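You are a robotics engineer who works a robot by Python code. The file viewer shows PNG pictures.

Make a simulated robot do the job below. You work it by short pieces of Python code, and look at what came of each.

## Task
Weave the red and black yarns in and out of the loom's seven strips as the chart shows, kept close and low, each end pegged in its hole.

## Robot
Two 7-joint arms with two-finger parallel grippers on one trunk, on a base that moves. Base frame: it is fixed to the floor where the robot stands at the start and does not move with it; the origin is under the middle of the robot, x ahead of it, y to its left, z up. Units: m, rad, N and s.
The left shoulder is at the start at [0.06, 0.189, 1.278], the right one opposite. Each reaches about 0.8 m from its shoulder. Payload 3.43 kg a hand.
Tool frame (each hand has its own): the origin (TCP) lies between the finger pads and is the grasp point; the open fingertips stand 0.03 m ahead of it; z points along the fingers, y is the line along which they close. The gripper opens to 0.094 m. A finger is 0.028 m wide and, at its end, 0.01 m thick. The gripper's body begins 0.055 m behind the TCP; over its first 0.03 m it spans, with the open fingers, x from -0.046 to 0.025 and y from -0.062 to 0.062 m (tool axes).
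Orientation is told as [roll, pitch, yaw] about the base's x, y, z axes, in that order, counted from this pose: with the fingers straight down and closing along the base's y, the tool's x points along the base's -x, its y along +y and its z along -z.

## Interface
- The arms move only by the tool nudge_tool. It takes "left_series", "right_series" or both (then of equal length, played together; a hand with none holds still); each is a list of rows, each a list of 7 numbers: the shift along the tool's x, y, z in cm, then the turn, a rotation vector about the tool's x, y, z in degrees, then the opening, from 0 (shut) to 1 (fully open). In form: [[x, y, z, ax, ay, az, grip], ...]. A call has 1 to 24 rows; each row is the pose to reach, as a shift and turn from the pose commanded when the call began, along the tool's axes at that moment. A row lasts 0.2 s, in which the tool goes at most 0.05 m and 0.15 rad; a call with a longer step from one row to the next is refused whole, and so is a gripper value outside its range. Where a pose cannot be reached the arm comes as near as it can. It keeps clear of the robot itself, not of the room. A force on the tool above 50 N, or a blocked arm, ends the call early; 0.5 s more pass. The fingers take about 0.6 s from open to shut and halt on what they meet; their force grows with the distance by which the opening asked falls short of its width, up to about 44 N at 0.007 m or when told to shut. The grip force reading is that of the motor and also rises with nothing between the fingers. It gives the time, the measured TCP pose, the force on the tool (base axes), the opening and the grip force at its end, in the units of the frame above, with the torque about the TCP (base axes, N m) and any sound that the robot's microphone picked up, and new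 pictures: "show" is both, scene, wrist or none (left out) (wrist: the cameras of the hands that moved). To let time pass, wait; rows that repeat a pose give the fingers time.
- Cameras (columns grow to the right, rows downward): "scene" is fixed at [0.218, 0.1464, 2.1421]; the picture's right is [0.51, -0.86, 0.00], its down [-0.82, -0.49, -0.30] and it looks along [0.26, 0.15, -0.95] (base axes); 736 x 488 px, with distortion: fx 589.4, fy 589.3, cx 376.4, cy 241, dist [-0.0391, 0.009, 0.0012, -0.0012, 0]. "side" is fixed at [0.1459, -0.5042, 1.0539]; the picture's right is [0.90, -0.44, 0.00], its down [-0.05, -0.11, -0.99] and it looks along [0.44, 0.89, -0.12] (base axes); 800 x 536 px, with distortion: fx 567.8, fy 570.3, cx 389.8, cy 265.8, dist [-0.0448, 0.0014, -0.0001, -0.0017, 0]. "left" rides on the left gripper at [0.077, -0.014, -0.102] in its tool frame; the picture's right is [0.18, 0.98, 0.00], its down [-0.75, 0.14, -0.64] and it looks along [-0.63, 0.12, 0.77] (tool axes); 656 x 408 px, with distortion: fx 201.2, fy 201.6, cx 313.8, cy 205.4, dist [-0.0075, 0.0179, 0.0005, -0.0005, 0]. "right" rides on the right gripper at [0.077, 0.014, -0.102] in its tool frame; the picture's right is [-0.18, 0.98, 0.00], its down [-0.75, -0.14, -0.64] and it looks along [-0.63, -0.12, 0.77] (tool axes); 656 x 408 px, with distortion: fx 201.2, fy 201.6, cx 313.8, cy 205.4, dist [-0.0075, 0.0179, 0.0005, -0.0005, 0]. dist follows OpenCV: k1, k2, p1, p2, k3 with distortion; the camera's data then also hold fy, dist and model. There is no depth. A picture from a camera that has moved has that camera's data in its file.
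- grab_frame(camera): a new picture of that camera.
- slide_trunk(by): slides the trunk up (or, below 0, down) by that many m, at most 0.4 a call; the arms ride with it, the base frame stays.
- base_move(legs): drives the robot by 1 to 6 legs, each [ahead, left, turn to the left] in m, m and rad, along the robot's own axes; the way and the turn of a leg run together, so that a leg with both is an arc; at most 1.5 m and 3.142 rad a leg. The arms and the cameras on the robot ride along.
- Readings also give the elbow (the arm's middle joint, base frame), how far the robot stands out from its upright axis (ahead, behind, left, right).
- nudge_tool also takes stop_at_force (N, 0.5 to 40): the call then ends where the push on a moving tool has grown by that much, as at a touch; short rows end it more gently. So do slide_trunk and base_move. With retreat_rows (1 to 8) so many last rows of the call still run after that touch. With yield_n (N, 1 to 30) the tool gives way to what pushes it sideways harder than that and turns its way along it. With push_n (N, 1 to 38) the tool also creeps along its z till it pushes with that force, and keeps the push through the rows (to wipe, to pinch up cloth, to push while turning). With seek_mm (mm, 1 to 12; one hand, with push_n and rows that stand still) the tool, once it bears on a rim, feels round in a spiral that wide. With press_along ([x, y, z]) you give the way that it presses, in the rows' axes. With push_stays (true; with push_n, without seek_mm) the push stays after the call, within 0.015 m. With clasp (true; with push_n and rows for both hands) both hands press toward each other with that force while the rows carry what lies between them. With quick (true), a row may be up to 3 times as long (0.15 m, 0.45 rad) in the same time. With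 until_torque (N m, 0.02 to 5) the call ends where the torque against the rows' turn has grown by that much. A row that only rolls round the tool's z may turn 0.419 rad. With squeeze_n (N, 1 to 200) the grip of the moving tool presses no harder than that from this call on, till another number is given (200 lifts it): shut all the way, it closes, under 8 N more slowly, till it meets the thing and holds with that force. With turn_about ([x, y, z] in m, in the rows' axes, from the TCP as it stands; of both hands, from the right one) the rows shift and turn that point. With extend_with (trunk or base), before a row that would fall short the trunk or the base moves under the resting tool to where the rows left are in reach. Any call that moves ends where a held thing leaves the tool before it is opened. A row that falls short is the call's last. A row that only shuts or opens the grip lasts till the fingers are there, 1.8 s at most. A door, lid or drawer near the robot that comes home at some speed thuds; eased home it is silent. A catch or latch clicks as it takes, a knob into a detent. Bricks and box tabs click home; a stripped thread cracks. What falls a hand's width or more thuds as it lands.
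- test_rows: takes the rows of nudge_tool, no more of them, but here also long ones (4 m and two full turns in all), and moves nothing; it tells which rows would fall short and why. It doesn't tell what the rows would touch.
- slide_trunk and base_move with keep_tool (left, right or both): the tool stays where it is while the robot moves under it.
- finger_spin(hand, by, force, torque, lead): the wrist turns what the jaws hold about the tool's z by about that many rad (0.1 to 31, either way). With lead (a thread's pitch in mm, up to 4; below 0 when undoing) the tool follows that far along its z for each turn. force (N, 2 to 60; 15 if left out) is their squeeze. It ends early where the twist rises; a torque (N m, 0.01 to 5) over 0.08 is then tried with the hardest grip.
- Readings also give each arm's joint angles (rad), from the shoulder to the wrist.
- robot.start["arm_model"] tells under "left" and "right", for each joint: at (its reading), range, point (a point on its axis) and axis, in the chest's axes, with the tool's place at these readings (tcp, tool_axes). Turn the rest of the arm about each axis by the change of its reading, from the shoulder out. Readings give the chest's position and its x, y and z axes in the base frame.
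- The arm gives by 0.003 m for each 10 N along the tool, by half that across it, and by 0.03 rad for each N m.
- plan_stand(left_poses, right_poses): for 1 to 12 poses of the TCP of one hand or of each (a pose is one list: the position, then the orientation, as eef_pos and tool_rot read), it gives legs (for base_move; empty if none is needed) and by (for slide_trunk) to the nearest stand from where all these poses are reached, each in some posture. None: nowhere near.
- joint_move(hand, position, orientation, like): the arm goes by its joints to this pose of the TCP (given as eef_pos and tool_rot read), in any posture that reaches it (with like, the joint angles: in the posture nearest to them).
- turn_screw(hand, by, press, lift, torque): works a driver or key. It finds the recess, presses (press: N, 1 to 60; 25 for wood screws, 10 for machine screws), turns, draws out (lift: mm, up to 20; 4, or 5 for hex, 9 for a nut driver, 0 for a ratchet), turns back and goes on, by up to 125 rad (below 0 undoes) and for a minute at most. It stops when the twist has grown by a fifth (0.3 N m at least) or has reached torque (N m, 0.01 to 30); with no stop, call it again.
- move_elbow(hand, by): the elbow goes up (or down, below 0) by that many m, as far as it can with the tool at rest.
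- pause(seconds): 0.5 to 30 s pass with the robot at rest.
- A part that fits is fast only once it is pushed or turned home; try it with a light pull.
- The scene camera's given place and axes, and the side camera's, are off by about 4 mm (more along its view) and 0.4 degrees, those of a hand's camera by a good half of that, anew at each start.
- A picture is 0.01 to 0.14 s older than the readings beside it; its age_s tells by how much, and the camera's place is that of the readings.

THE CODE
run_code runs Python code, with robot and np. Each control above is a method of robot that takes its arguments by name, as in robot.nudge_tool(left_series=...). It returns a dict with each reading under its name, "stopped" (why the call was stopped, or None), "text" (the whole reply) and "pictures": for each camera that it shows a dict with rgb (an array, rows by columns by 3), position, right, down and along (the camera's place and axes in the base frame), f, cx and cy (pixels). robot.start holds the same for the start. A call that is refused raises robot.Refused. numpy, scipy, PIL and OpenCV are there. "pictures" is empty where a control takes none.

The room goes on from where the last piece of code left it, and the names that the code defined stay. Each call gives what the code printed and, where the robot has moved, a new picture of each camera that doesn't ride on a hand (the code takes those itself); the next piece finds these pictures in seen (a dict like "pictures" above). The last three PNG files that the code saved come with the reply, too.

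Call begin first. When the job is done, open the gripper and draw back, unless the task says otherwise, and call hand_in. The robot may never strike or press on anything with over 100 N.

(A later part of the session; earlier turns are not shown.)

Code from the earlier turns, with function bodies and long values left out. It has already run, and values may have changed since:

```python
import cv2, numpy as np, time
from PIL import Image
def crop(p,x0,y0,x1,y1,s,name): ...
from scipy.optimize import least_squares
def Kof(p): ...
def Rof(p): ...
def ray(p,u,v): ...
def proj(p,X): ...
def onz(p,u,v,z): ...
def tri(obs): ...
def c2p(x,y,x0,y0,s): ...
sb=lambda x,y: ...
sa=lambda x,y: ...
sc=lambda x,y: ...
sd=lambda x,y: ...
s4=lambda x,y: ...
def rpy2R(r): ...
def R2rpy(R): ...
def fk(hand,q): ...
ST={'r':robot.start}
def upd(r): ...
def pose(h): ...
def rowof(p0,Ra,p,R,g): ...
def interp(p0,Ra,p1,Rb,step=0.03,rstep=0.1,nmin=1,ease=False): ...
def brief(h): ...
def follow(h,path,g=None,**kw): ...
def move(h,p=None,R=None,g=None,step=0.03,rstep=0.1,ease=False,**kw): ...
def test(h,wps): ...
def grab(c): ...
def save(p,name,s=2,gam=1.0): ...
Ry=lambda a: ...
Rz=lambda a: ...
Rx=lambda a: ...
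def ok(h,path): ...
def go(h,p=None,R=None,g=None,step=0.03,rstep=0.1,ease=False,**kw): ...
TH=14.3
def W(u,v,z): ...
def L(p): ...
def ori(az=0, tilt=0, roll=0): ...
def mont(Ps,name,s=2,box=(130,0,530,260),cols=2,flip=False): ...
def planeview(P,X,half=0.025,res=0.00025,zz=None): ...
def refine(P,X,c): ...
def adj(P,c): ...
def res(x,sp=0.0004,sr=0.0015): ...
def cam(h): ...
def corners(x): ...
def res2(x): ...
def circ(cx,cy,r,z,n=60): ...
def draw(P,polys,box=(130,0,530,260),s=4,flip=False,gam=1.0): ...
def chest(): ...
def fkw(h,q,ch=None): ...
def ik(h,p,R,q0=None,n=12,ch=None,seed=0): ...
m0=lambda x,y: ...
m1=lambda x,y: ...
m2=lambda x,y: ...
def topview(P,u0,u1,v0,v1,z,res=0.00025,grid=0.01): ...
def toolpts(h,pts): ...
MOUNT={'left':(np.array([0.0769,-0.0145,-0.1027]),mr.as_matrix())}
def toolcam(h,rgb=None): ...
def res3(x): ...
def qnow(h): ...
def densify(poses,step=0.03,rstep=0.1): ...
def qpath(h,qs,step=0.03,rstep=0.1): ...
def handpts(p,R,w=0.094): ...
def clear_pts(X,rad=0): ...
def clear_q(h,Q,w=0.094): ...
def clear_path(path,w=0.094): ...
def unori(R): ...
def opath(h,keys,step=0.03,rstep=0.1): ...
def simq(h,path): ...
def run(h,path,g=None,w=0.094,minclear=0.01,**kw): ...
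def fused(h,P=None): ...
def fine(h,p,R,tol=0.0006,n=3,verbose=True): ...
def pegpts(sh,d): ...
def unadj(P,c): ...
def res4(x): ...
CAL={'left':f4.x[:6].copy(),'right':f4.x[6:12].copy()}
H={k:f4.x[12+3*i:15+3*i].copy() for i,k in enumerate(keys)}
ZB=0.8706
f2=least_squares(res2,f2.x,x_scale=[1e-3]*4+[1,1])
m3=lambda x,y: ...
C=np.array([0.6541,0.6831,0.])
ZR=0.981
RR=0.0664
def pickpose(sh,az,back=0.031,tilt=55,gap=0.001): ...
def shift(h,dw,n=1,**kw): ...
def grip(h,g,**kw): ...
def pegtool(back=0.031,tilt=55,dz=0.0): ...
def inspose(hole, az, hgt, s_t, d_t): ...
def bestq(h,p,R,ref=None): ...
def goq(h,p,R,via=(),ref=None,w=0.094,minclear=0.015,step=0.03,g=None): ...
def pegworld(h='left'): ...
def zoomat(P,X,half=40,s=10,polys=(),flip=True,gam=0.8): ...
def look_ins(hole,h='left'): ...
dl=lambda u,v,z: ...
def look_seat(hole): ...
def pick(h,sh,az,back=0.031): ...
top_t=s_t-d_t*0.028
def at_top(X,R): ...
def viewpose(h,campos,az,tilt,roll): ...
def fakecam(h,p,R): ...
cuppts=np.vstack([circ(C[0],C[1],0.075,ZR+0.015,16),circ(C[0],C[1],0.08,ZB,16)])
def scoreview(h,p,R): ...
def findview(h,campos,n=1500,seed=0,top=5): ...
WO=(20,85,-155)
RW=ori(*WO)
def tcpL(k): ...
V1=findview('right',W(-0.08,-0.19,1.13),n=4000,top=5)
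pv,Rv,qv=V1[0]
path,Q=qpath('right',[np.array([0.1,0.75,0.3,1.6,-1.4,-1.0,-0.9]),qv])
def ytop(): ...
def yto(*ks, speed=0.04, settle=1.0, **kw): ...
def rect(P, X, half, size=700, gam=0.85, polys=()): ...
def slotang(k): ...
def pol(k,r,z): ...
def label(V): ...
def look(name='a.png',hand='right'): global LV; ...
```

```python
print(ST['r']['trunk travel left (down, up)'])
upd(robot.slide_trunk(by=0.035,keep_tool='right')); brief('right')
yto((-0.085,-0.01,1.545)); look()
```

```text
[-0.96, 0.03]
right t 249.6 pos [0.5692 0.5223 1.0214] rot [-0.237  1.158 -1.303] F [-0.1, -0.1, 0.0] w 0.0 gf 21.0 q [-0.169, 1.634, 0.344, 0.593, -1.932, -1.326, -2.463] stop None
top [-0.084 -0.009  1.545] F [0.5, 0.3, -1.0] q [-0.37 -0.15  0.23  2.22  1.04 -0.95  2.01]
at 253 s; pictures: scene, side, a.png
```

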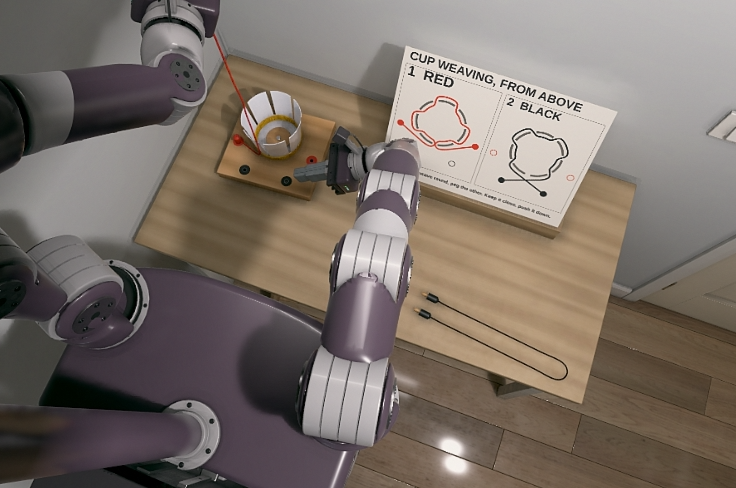

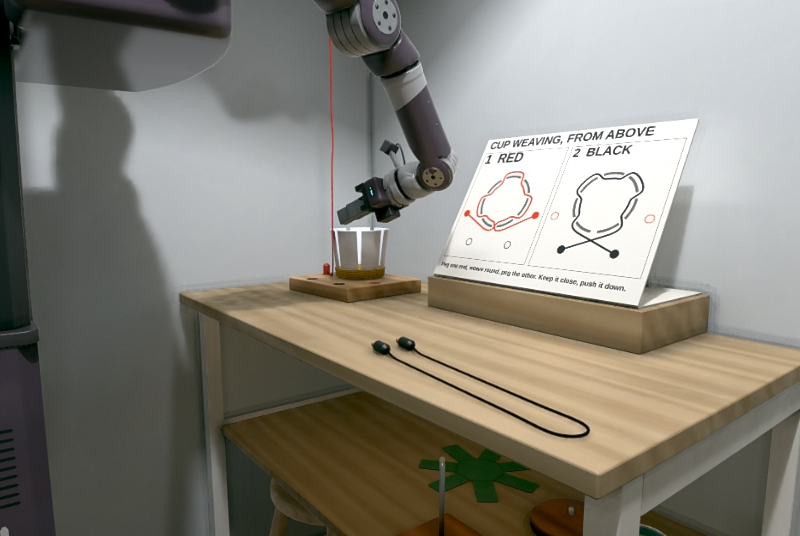

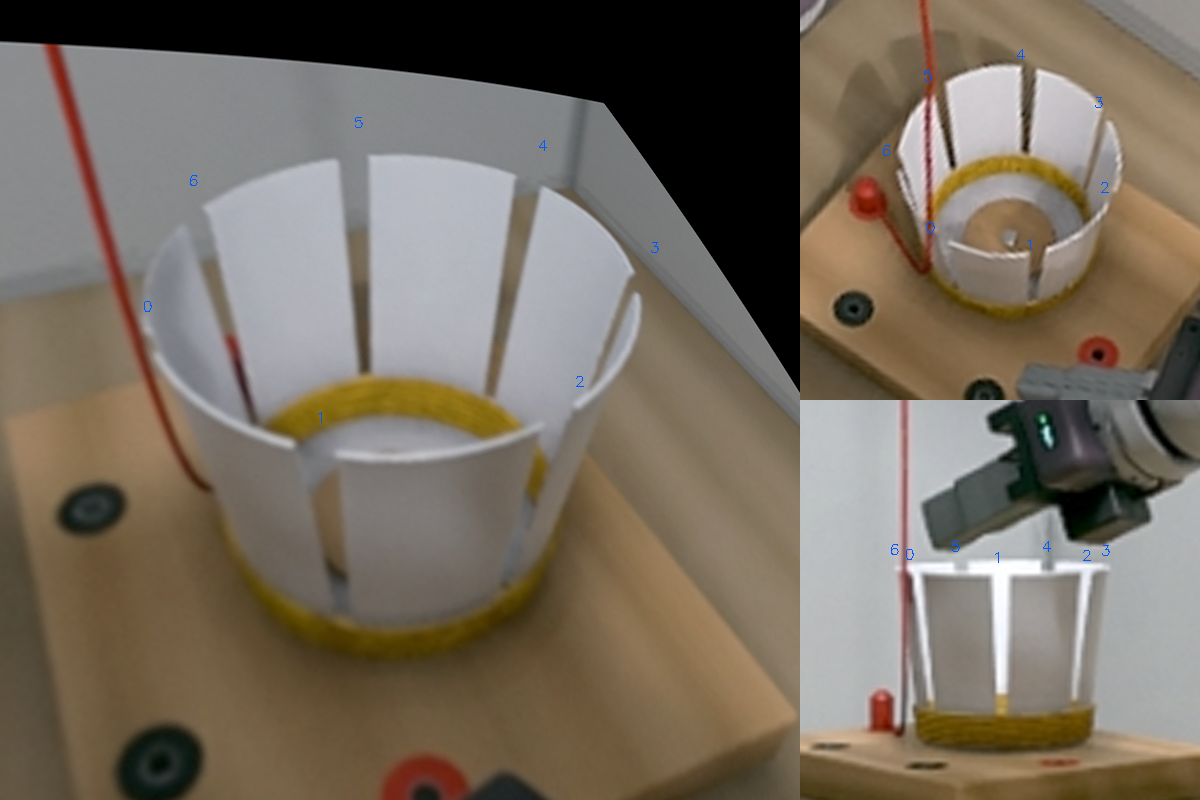

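```python
cornersW=corners(f2.x)
def calfix(P,obs):
    def rs(c):
        Q=adj(P,c); return np.r_[np.concatenate([proj(Q,X)[0]-np.array(uv) for X,uv in obs])/0.3,c[:3]/0.004,c[3:]/0.007]
    f=least_squares(rs,np.zeros(6),x_scale=0.001); print(f.x,np.abs(f.fun[:-6]).max()*0.3); return f.x
o_sc=[(H['rL'],sb(234,462)[1:]),(H['rR'],sb(746,599)[1:]),(H['bL'],sb(277,662)[1:]),(H['bR'],sb(569,741)[1:])]
for q in pts_ if False else [(275,220),(297,193),(426,117),(456,114),(600,150),(618,168),(590,440),(560,456),(408,487),(372,470),(268,385),(253,350)]:
    uv=np.array(sb(*q)[1:]); X=cornersW[np.argmin(np.linalg.norm(proj(P_scene,cornersW)+(np.array(sb(234,462)[1:])-proj(P_scene,H['rL'])[0])-uv,axis=1))]; o_sc.append((X,uv))
CAL['scene']=calfix(P_scene,o_sc)
o_sd=[(H['rL'],sa(362,414)[1:]),(H['rR'],sa(702,474)[1:]),(H['bL'],sa(262,446)[1:]),(H['bR'],sa(447,482)[1:]),(W(*pol(1,RR,ZR)),sa(588,112)[1:])]
CAL['side']=calfix(P_side,o_sd)
def redmask(im):
    im=im.astype(float); return np.clip((im[...,0]-1.35*np.maximum(im[...,1],im[...,2]))/(im[...,0]+20)*5,0,1)
def blackmask(im):
    g=im.astype(np.float32).mean(2); bg=cv2.medianBlur(g.astype(np.uint8),31).astype(float); return np.clip((bg-g)/(bg+5)*3-0.5,0,1)
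MASK=redmask
def rimview(Ps,z=None,half=0.12,res=0.0006):
    z=z or ZR+0.004; n=None; ms=[]
    for P in Ps:
        im=topview(P,-half,half,-half,half,z,res,grid=0); ms.append(MASK(im))
    out=(255*(1-0.8*np.stack(ms,2))).astype(np.uint8).copy()
    f=lambda u,v:(int(round((half-v)/res)),int(round((half-u)/res)))
    for k in range(7):
        A=[f(*pol(k+t,RR,0)[:2]) for t in np.linspace(0.086,0.914,12)]; cv2.polylines(out,[np.array(A)],False,(90,90,90),2)
        cv2.putText(out,str(k),f(*pol(k,0.05,0)[:2]),0,0.4,(0,0,0),1)
    t=ytop(); cv2.drawMarker(out,f(t[0],t[1]),(0,160,0),cv2.MARKER_CROSS,12,2)
    S=cv2.GaussianBlur((ms[0]*np.maximum(ms[1],ms[2])).astype(np.float32),(0,0),2); i,j=np.unravel_index(S.argmax(),S.shape)
    u,v=half-i*res,half-j*res
    print('rim crossing? u,v',round(u,3),round(v,3),'r',round(np.hypot(u,v),3),'k',round(((np.degrees(np.arctan2(v,u))-180)%360)/(360/7),2),'score',round(float(S.max()),2))
    return cv2.resize(out,(400,400))
def look(name='a.png',hand='right'):
    global LV,LP
    LP=[cam(hand),cam('scene'),cam('side')]
    LV=[label(rect(LP[0],W(0,0,0.93),0.125,800)),label(rect(LP[1],W(0,0,0.93),0.115,800)),label(rect(LP[2],W(0,0,0.95),0.125,400))]
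    Image.fromarray(np.hstack([LV[0]['rgb'],LV[1]['rgb'][:,100:700],np.vstack([rimview(LP),LV[2]['rgb']])])).save(name)
look()
```

```text
[-0.0014 -0.0026 -0.0016  0.0037  0.003  -0.0016] 0.8941872628719524
[ 0.0006  0.0001 -0.0034  0.0003  0.0022 -0.0032] 0.39310051041917404
rim crossing? u,v -0.071 0.055 r 0.089 k 6.27 score 0.9
at 253 s; pictures: a.png
```

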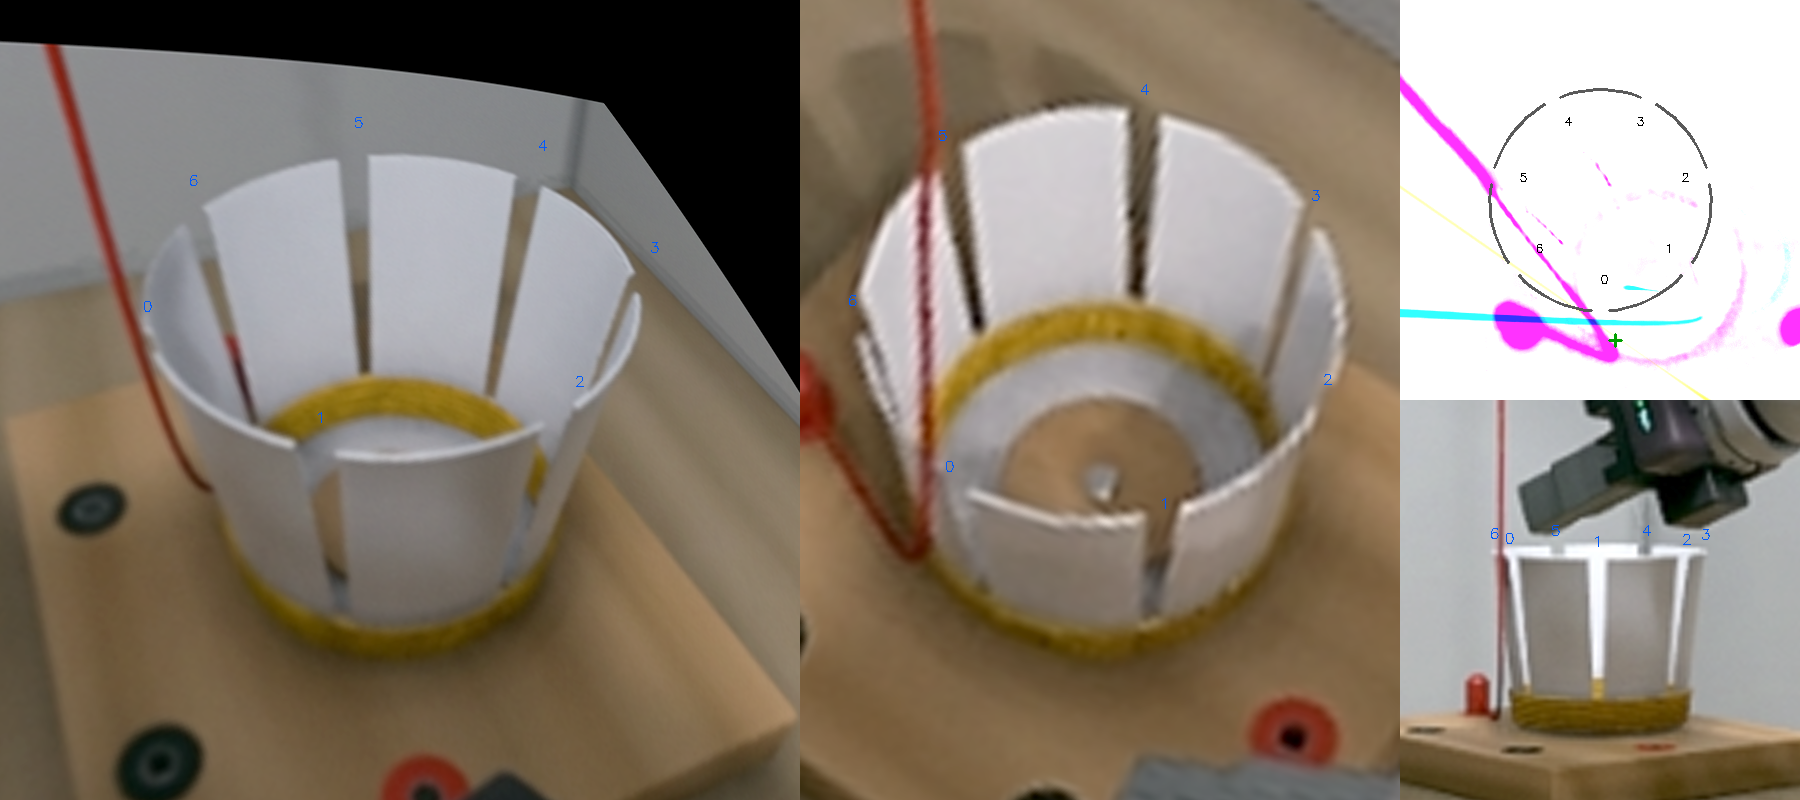

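```python
def rimview(Ps,z=None,half=0.12,res=0.0006):
    z=z or ZR+0.006; ms=[]
    for i,P in enumerate(Ps):
        Q=dict(P); Q['rgb']=(MASK(P['rgb'])*255).astype(np.uint8)
        m=topview(Q,-half,half,-half,half,z,res,grid=0)/255.
        ms.append(m)
    out=(255*(1-0.8*np.stack(ms,2))).astype(np.uint8).copy()
    f=lambda u,v:(int(round((half-v)/res)),int(round((half-u)/res)))
    for k in range(7):
        A=[f(*pol(k+t,RR,0)[:2]) for t in np.linspace(0.086,0.914,12)]; cv2.polylines(out,[np.array(A)],False,(90,90,90),2)
        cv2.putText(out,str(k),f(*pol(k,0.05,0)[:2]),0,0.4,(0,0,0),1)
    t=ytop(); cv2.drawMarker(out,f(t[0],t[1]),(0,160,0),cv2.MARKER_CROSS,12,2)
    B=[cv2.GaussianBlur(m.astype(np.float32),(0,0),s) for m,s in zip(ms,(2,2,4))]
    S=B[0]*B[1]*(B[2]+0.002); i,j=np.unravel_index(S.argmax(),S.shape)
    u,v=half-i*res,half-j*res; cv2.circle(out,(int(j),int(i)),7,(0,0,0),1)
    print('rim crossing? u,v',round(u,3),round(v,3),'r',round(np.hypot(u,v),3),'k',round(((np.degrees(np.arctan2(v,u))-180)%360)/(360/7),2),'score',round(float(S.max()),3))
    return cv2.resize(out,(400,400))
yto((-0.055,-0.012,1.55),(-0.03,-0.018,1.545),speed=0.02); look()
```

```text
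top [-0.031 -0.02   1.544] F [0.2, 1.0, 0.1] q [-0.32  0.    0.22  2.05  1.02 -0.91  1.99]
rim crossing? u,v -0.071 0.006 r 0.071 k 6.91 score 0.095
at 257 s; pictures: scene, side, a.png
```

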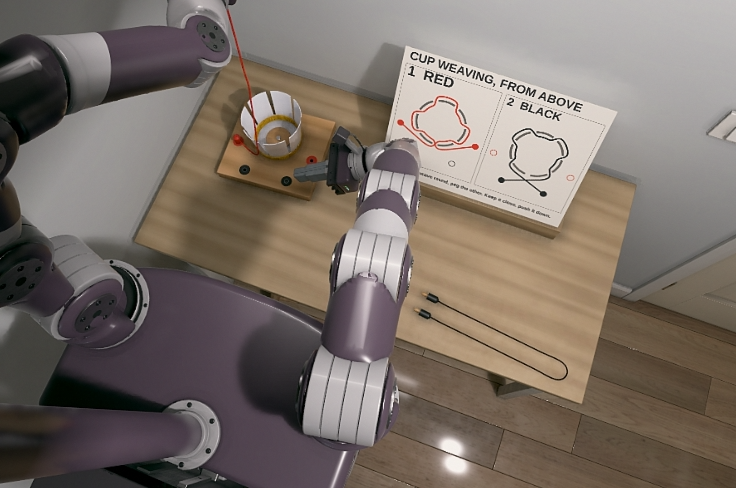

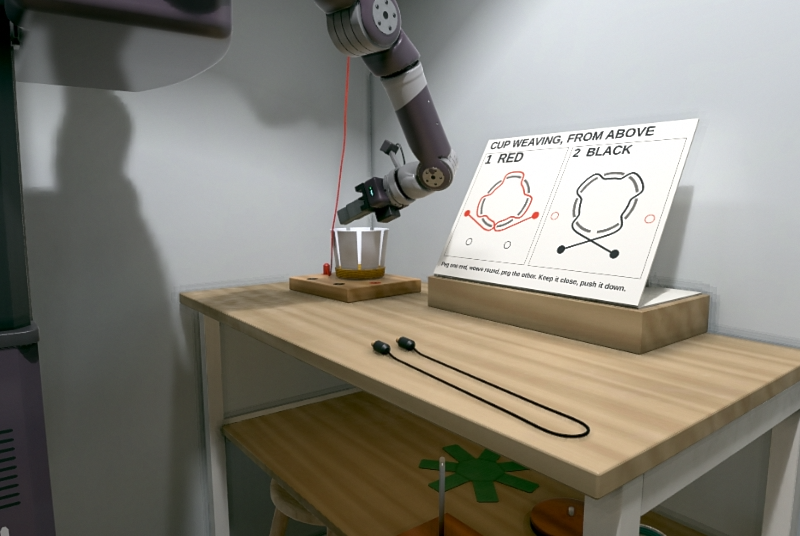

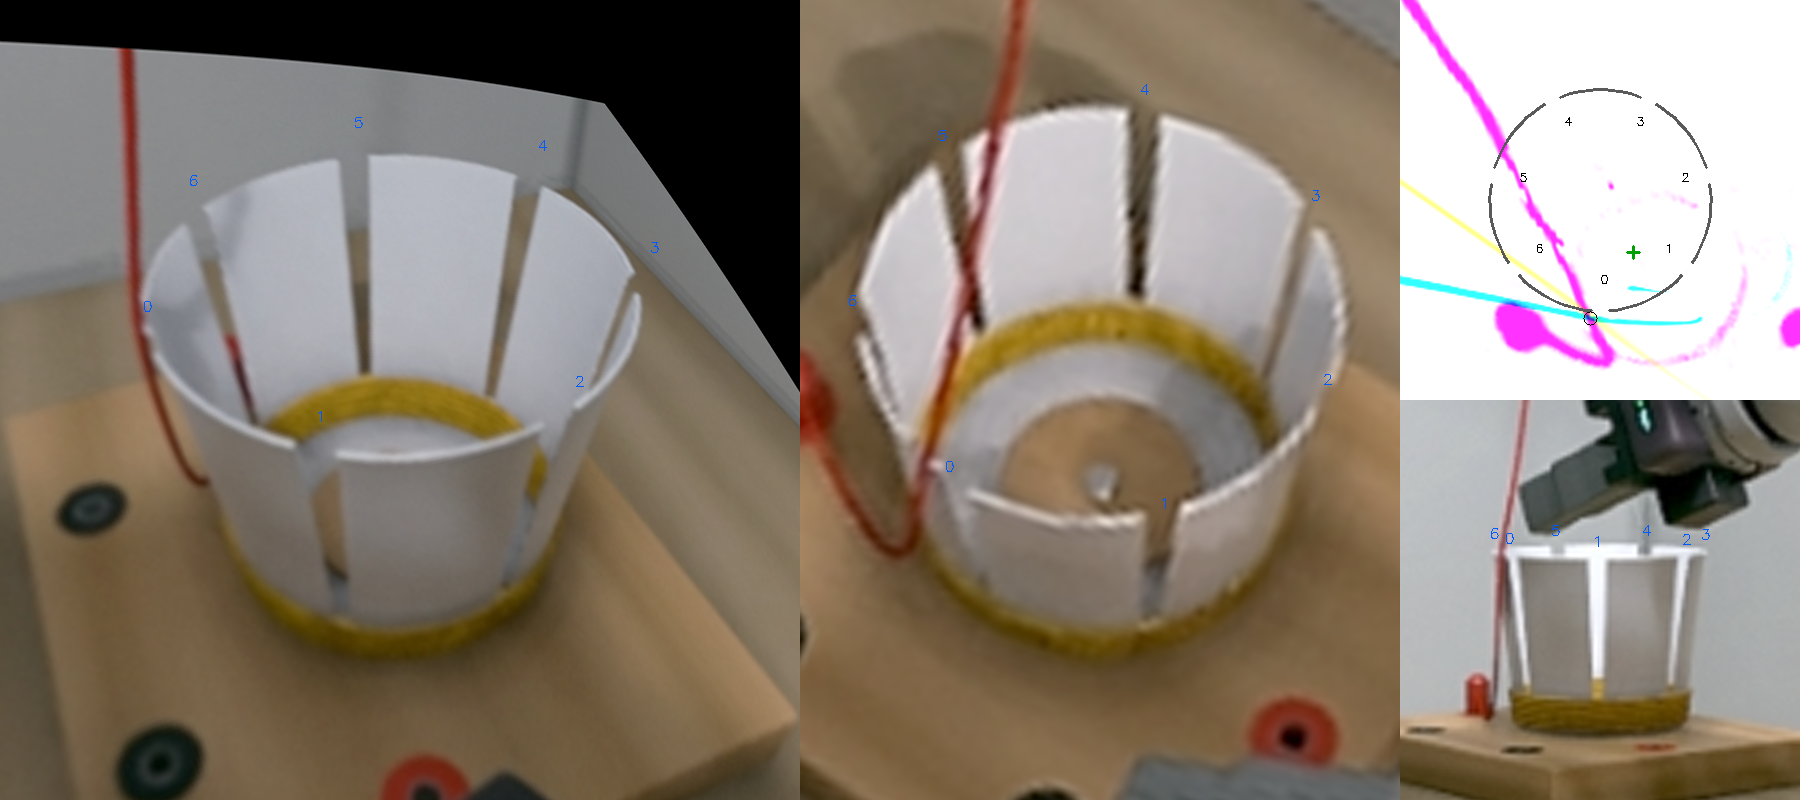

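```python
yto((-0.033,-0.042,1.547),speed=0.02,settle=1.5); look()
```

```text
top [-0.032 -0.042  1.548] F [-0.1, 0.2, -0.4] q [-0.39  0.02  0.21  2.02  1.1  -0.93  1.93]
rim crossing? u,v -0.07 0.006 r 0.07 k 6.91 score 0.052
at 261 s; pictures: scene, side, a.png
```

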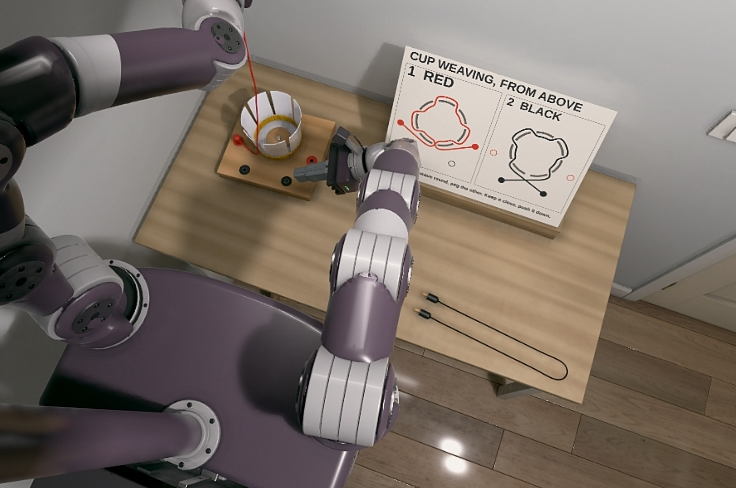

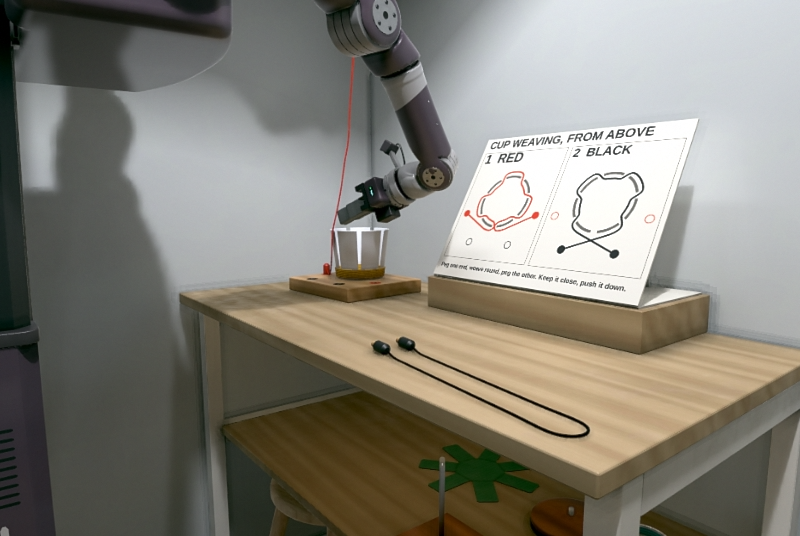

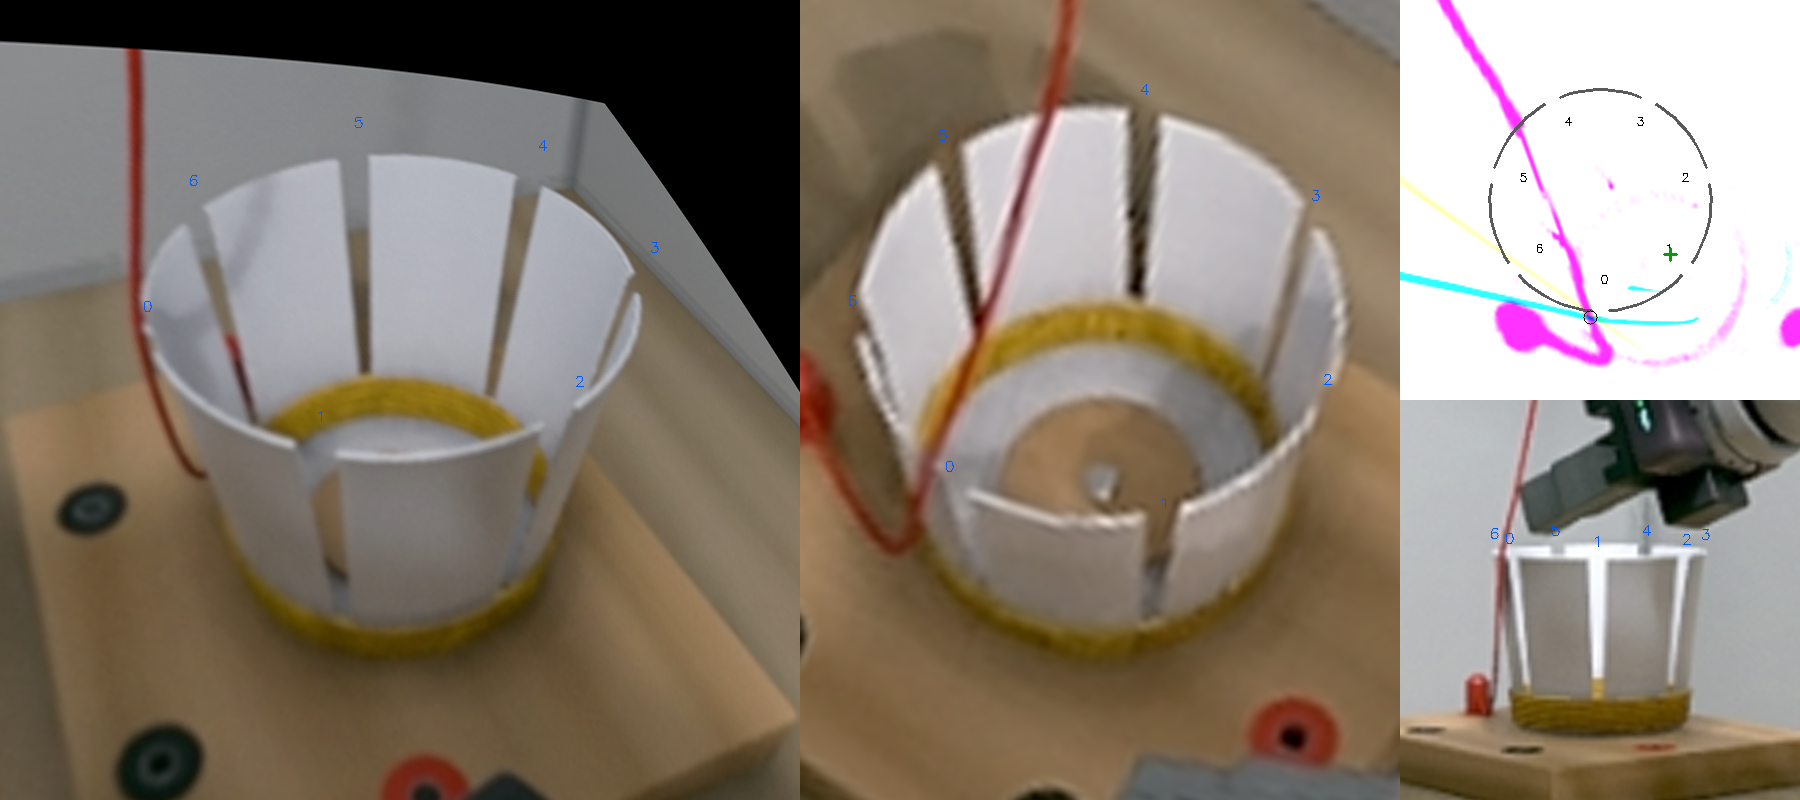

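```python
yto((-0.05,-0.036,1.56),(-0.05,-0.036,1.548),speed=0.02,settle=1.5); look()
```

```text
top [-0.049 -0.035  1.548] F [0.1, 0.0, 0.5] q [-0.4  -0.03  0.22  2.07  1.09 -0.96  1.96]
rim crossing? u,v -0.065 -0.002 r 0.065 k 0.04 score 0.006
at 265 s; pictures: scene, side, a.png
```

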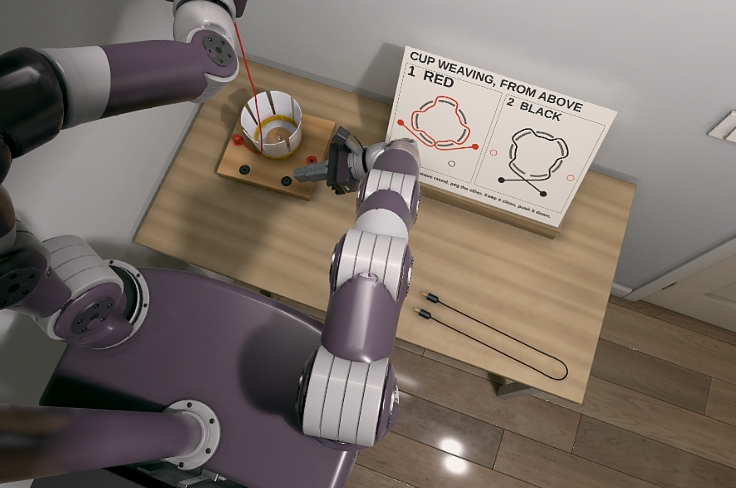

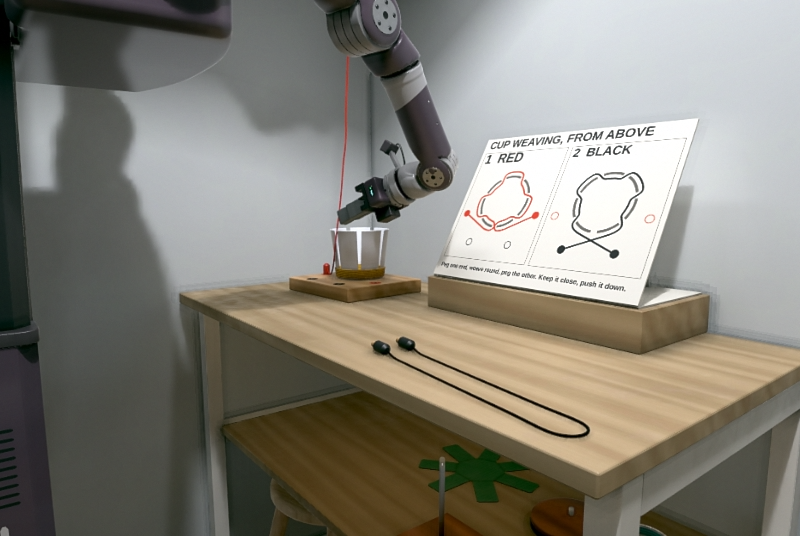

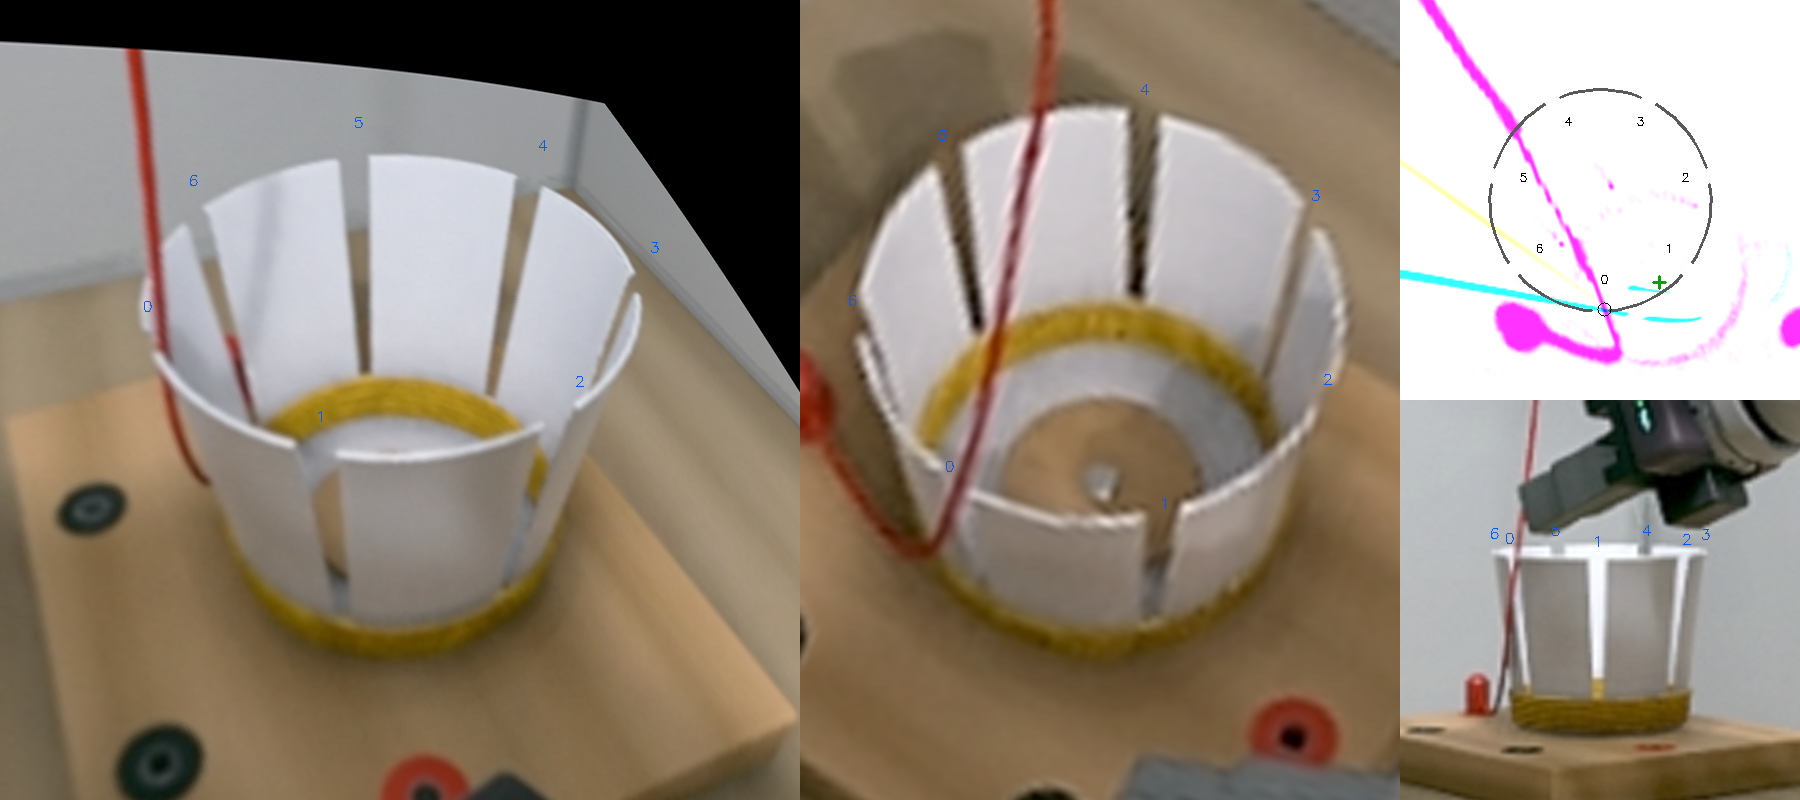

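```python
yto((-0.02,-0.02,1.55),(0.0,-0.02,1.54),speed=0.02,settle=1.5); look()
```

```text
top [ 0.    -0.021  1.538] F [-0.2, 0.1, -0.5] q [-0.29  0.09  0.23  1.94  1.   -0.89  2.  ]
rim crossing? u,v -0.051 -0.005 r 0.051 k 0.12 score 0.017
at 270 s; pictures: scene, side, a.png
```

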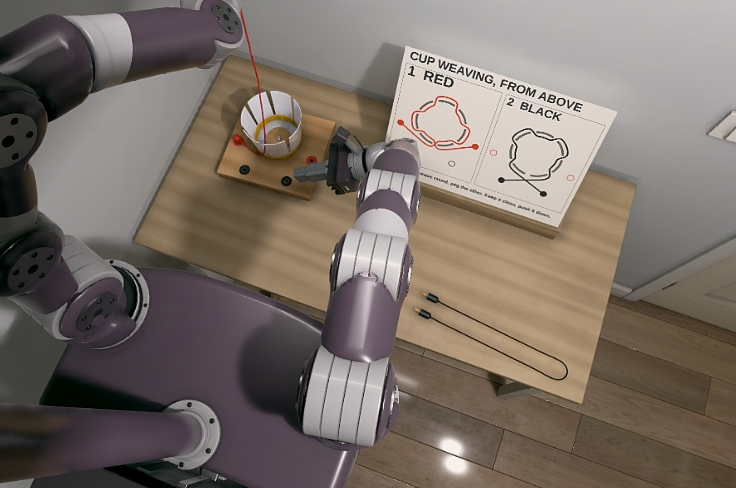

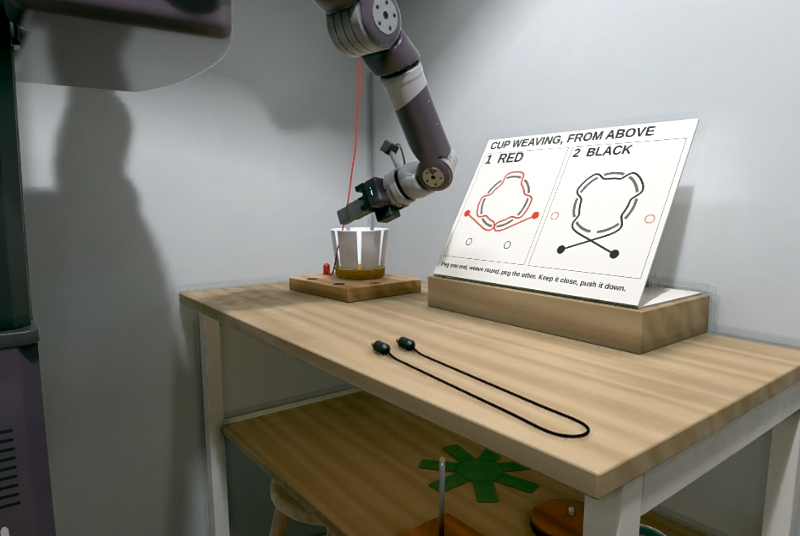

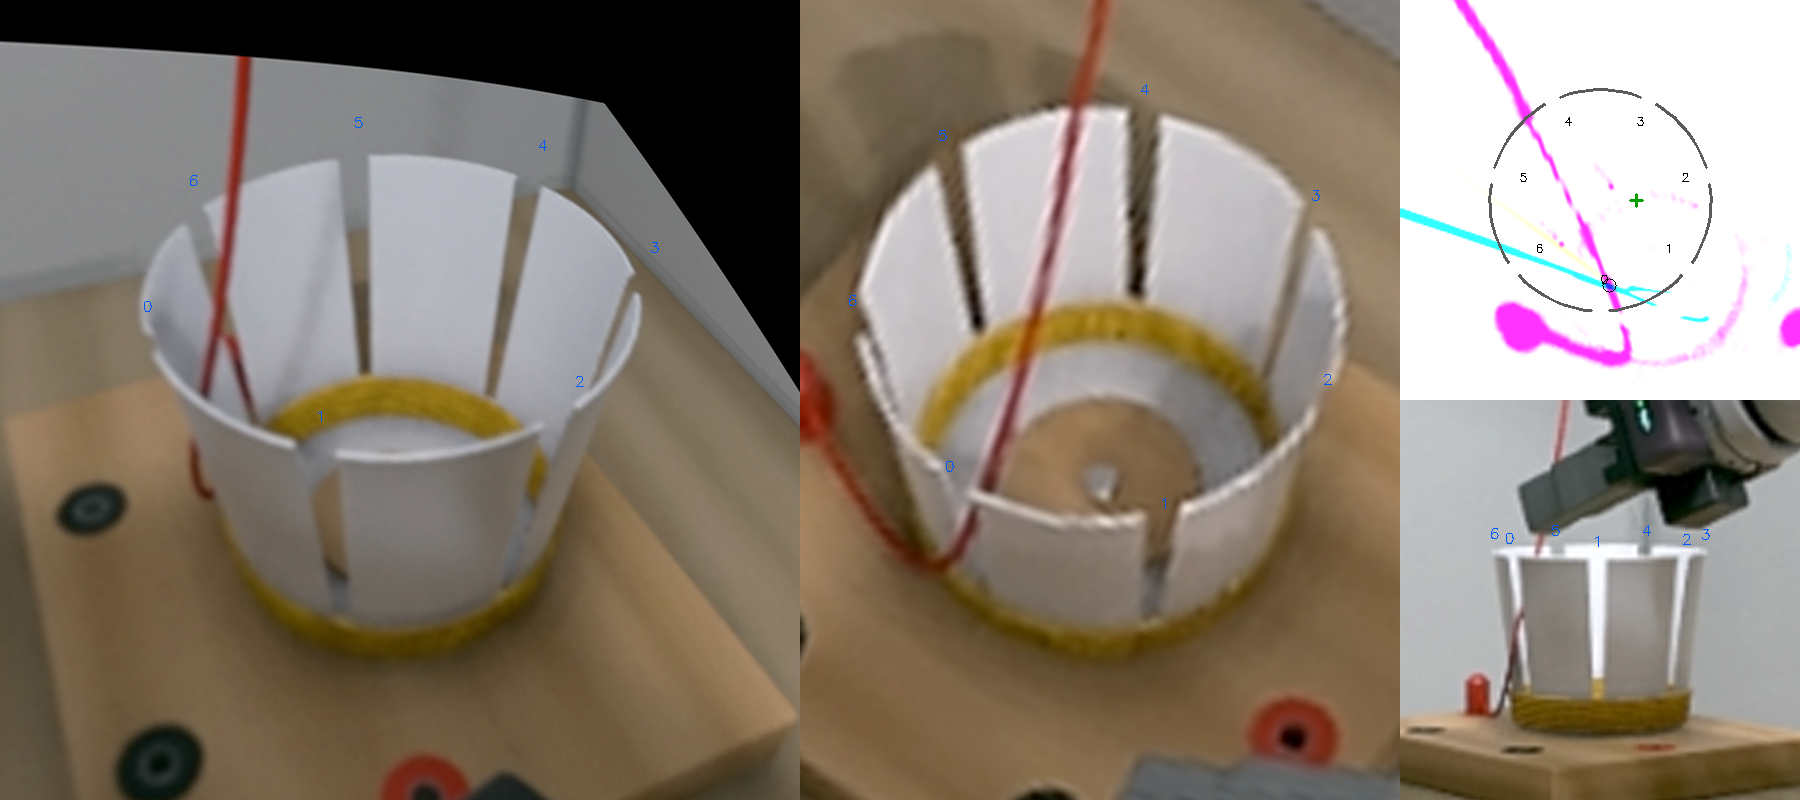

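```python
yto((0.04,-0.005,1.535),(0.08,0.0,1.515),speed=0.025,settle=1.5); look()
```

```text
top [ 0.079 -0.001  1.516] F [0.1, -0.7, 1.0] q [-0.17  0.32  0.22  1.69  0.9  -0.78  2.04]
rim crossing? u,v -0.014 -0.002 r 0.014 k 0.19 score 0.121
at 276 s; pictures: scene, side, a.png
```

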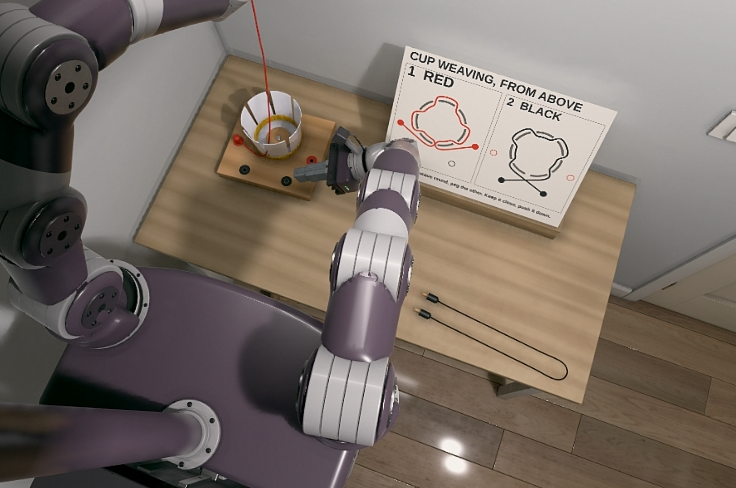

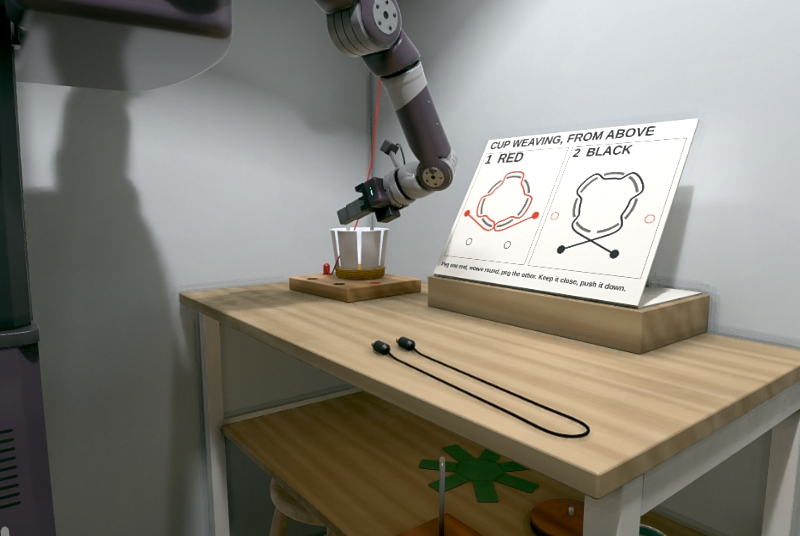

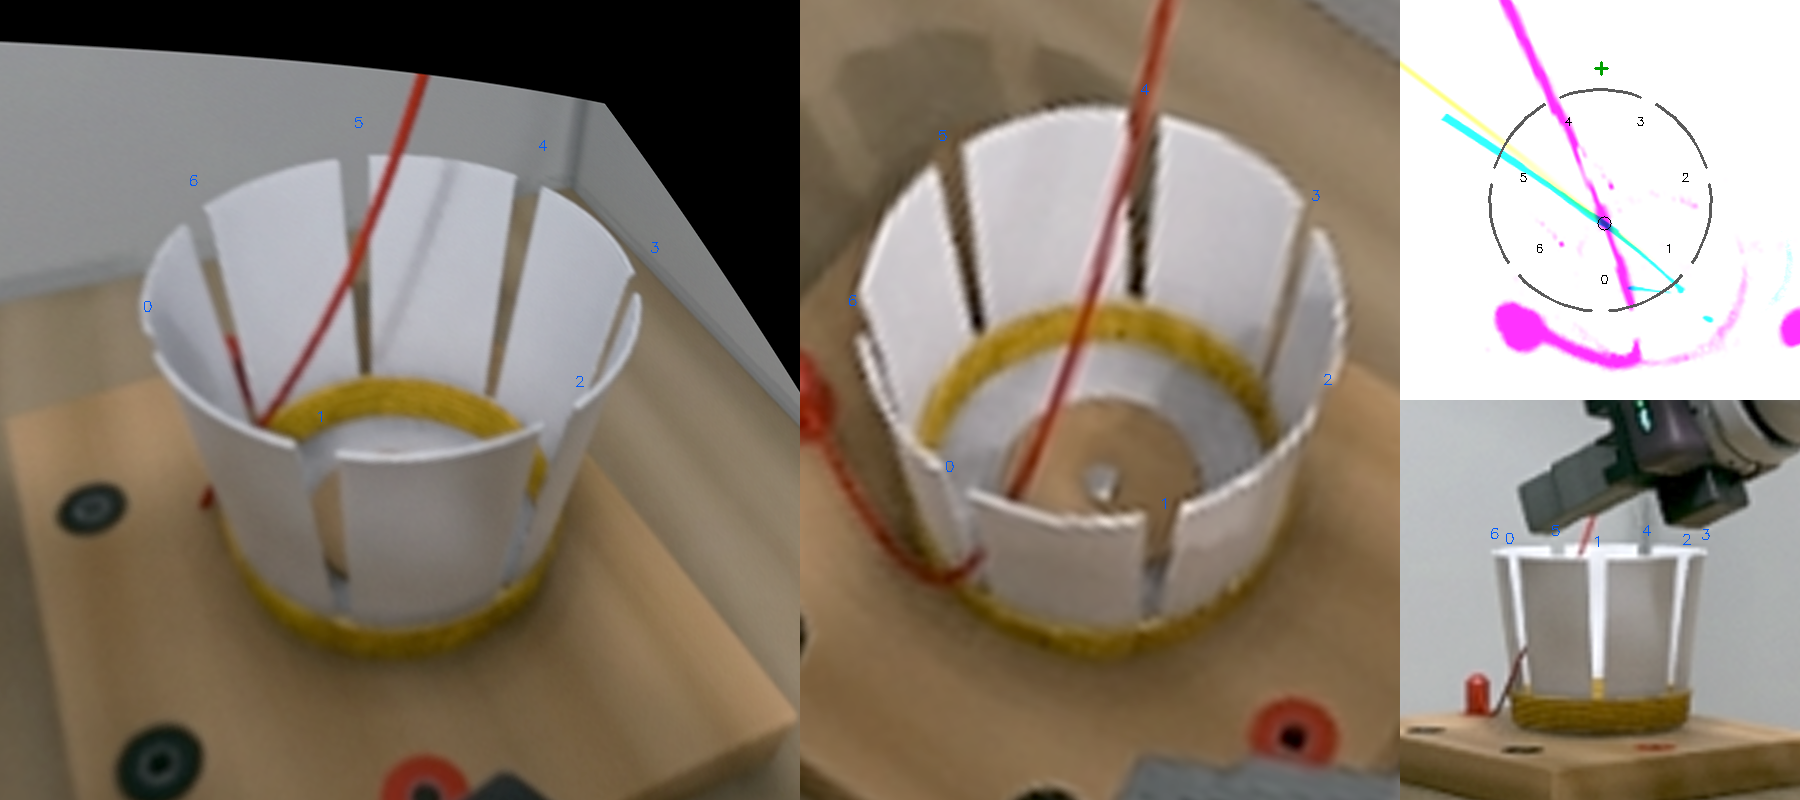

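```python
yto((0.045,-0.04,1.512),(0.0,-0.06,1.51),(-0.02,-0.068,1.508),speed=0.025,settle=1.5); look(); print(pol(1,RR,0))
```

```text
top [-0.02  -0.068  1.51 ] F [-0.6, -0.7, -0.4] q [-0.45  0.12  0.3   1.94  1.08 -1.03  2.03]
rim crossing? u,v -0.023 -0.047 r 0.053 k 1.25 score 0.004
(np.float64(-0.04139972284341992), np.float64(-0.051913610435877174), 0)
at 284 s; pictures: scene, side, a.png
```

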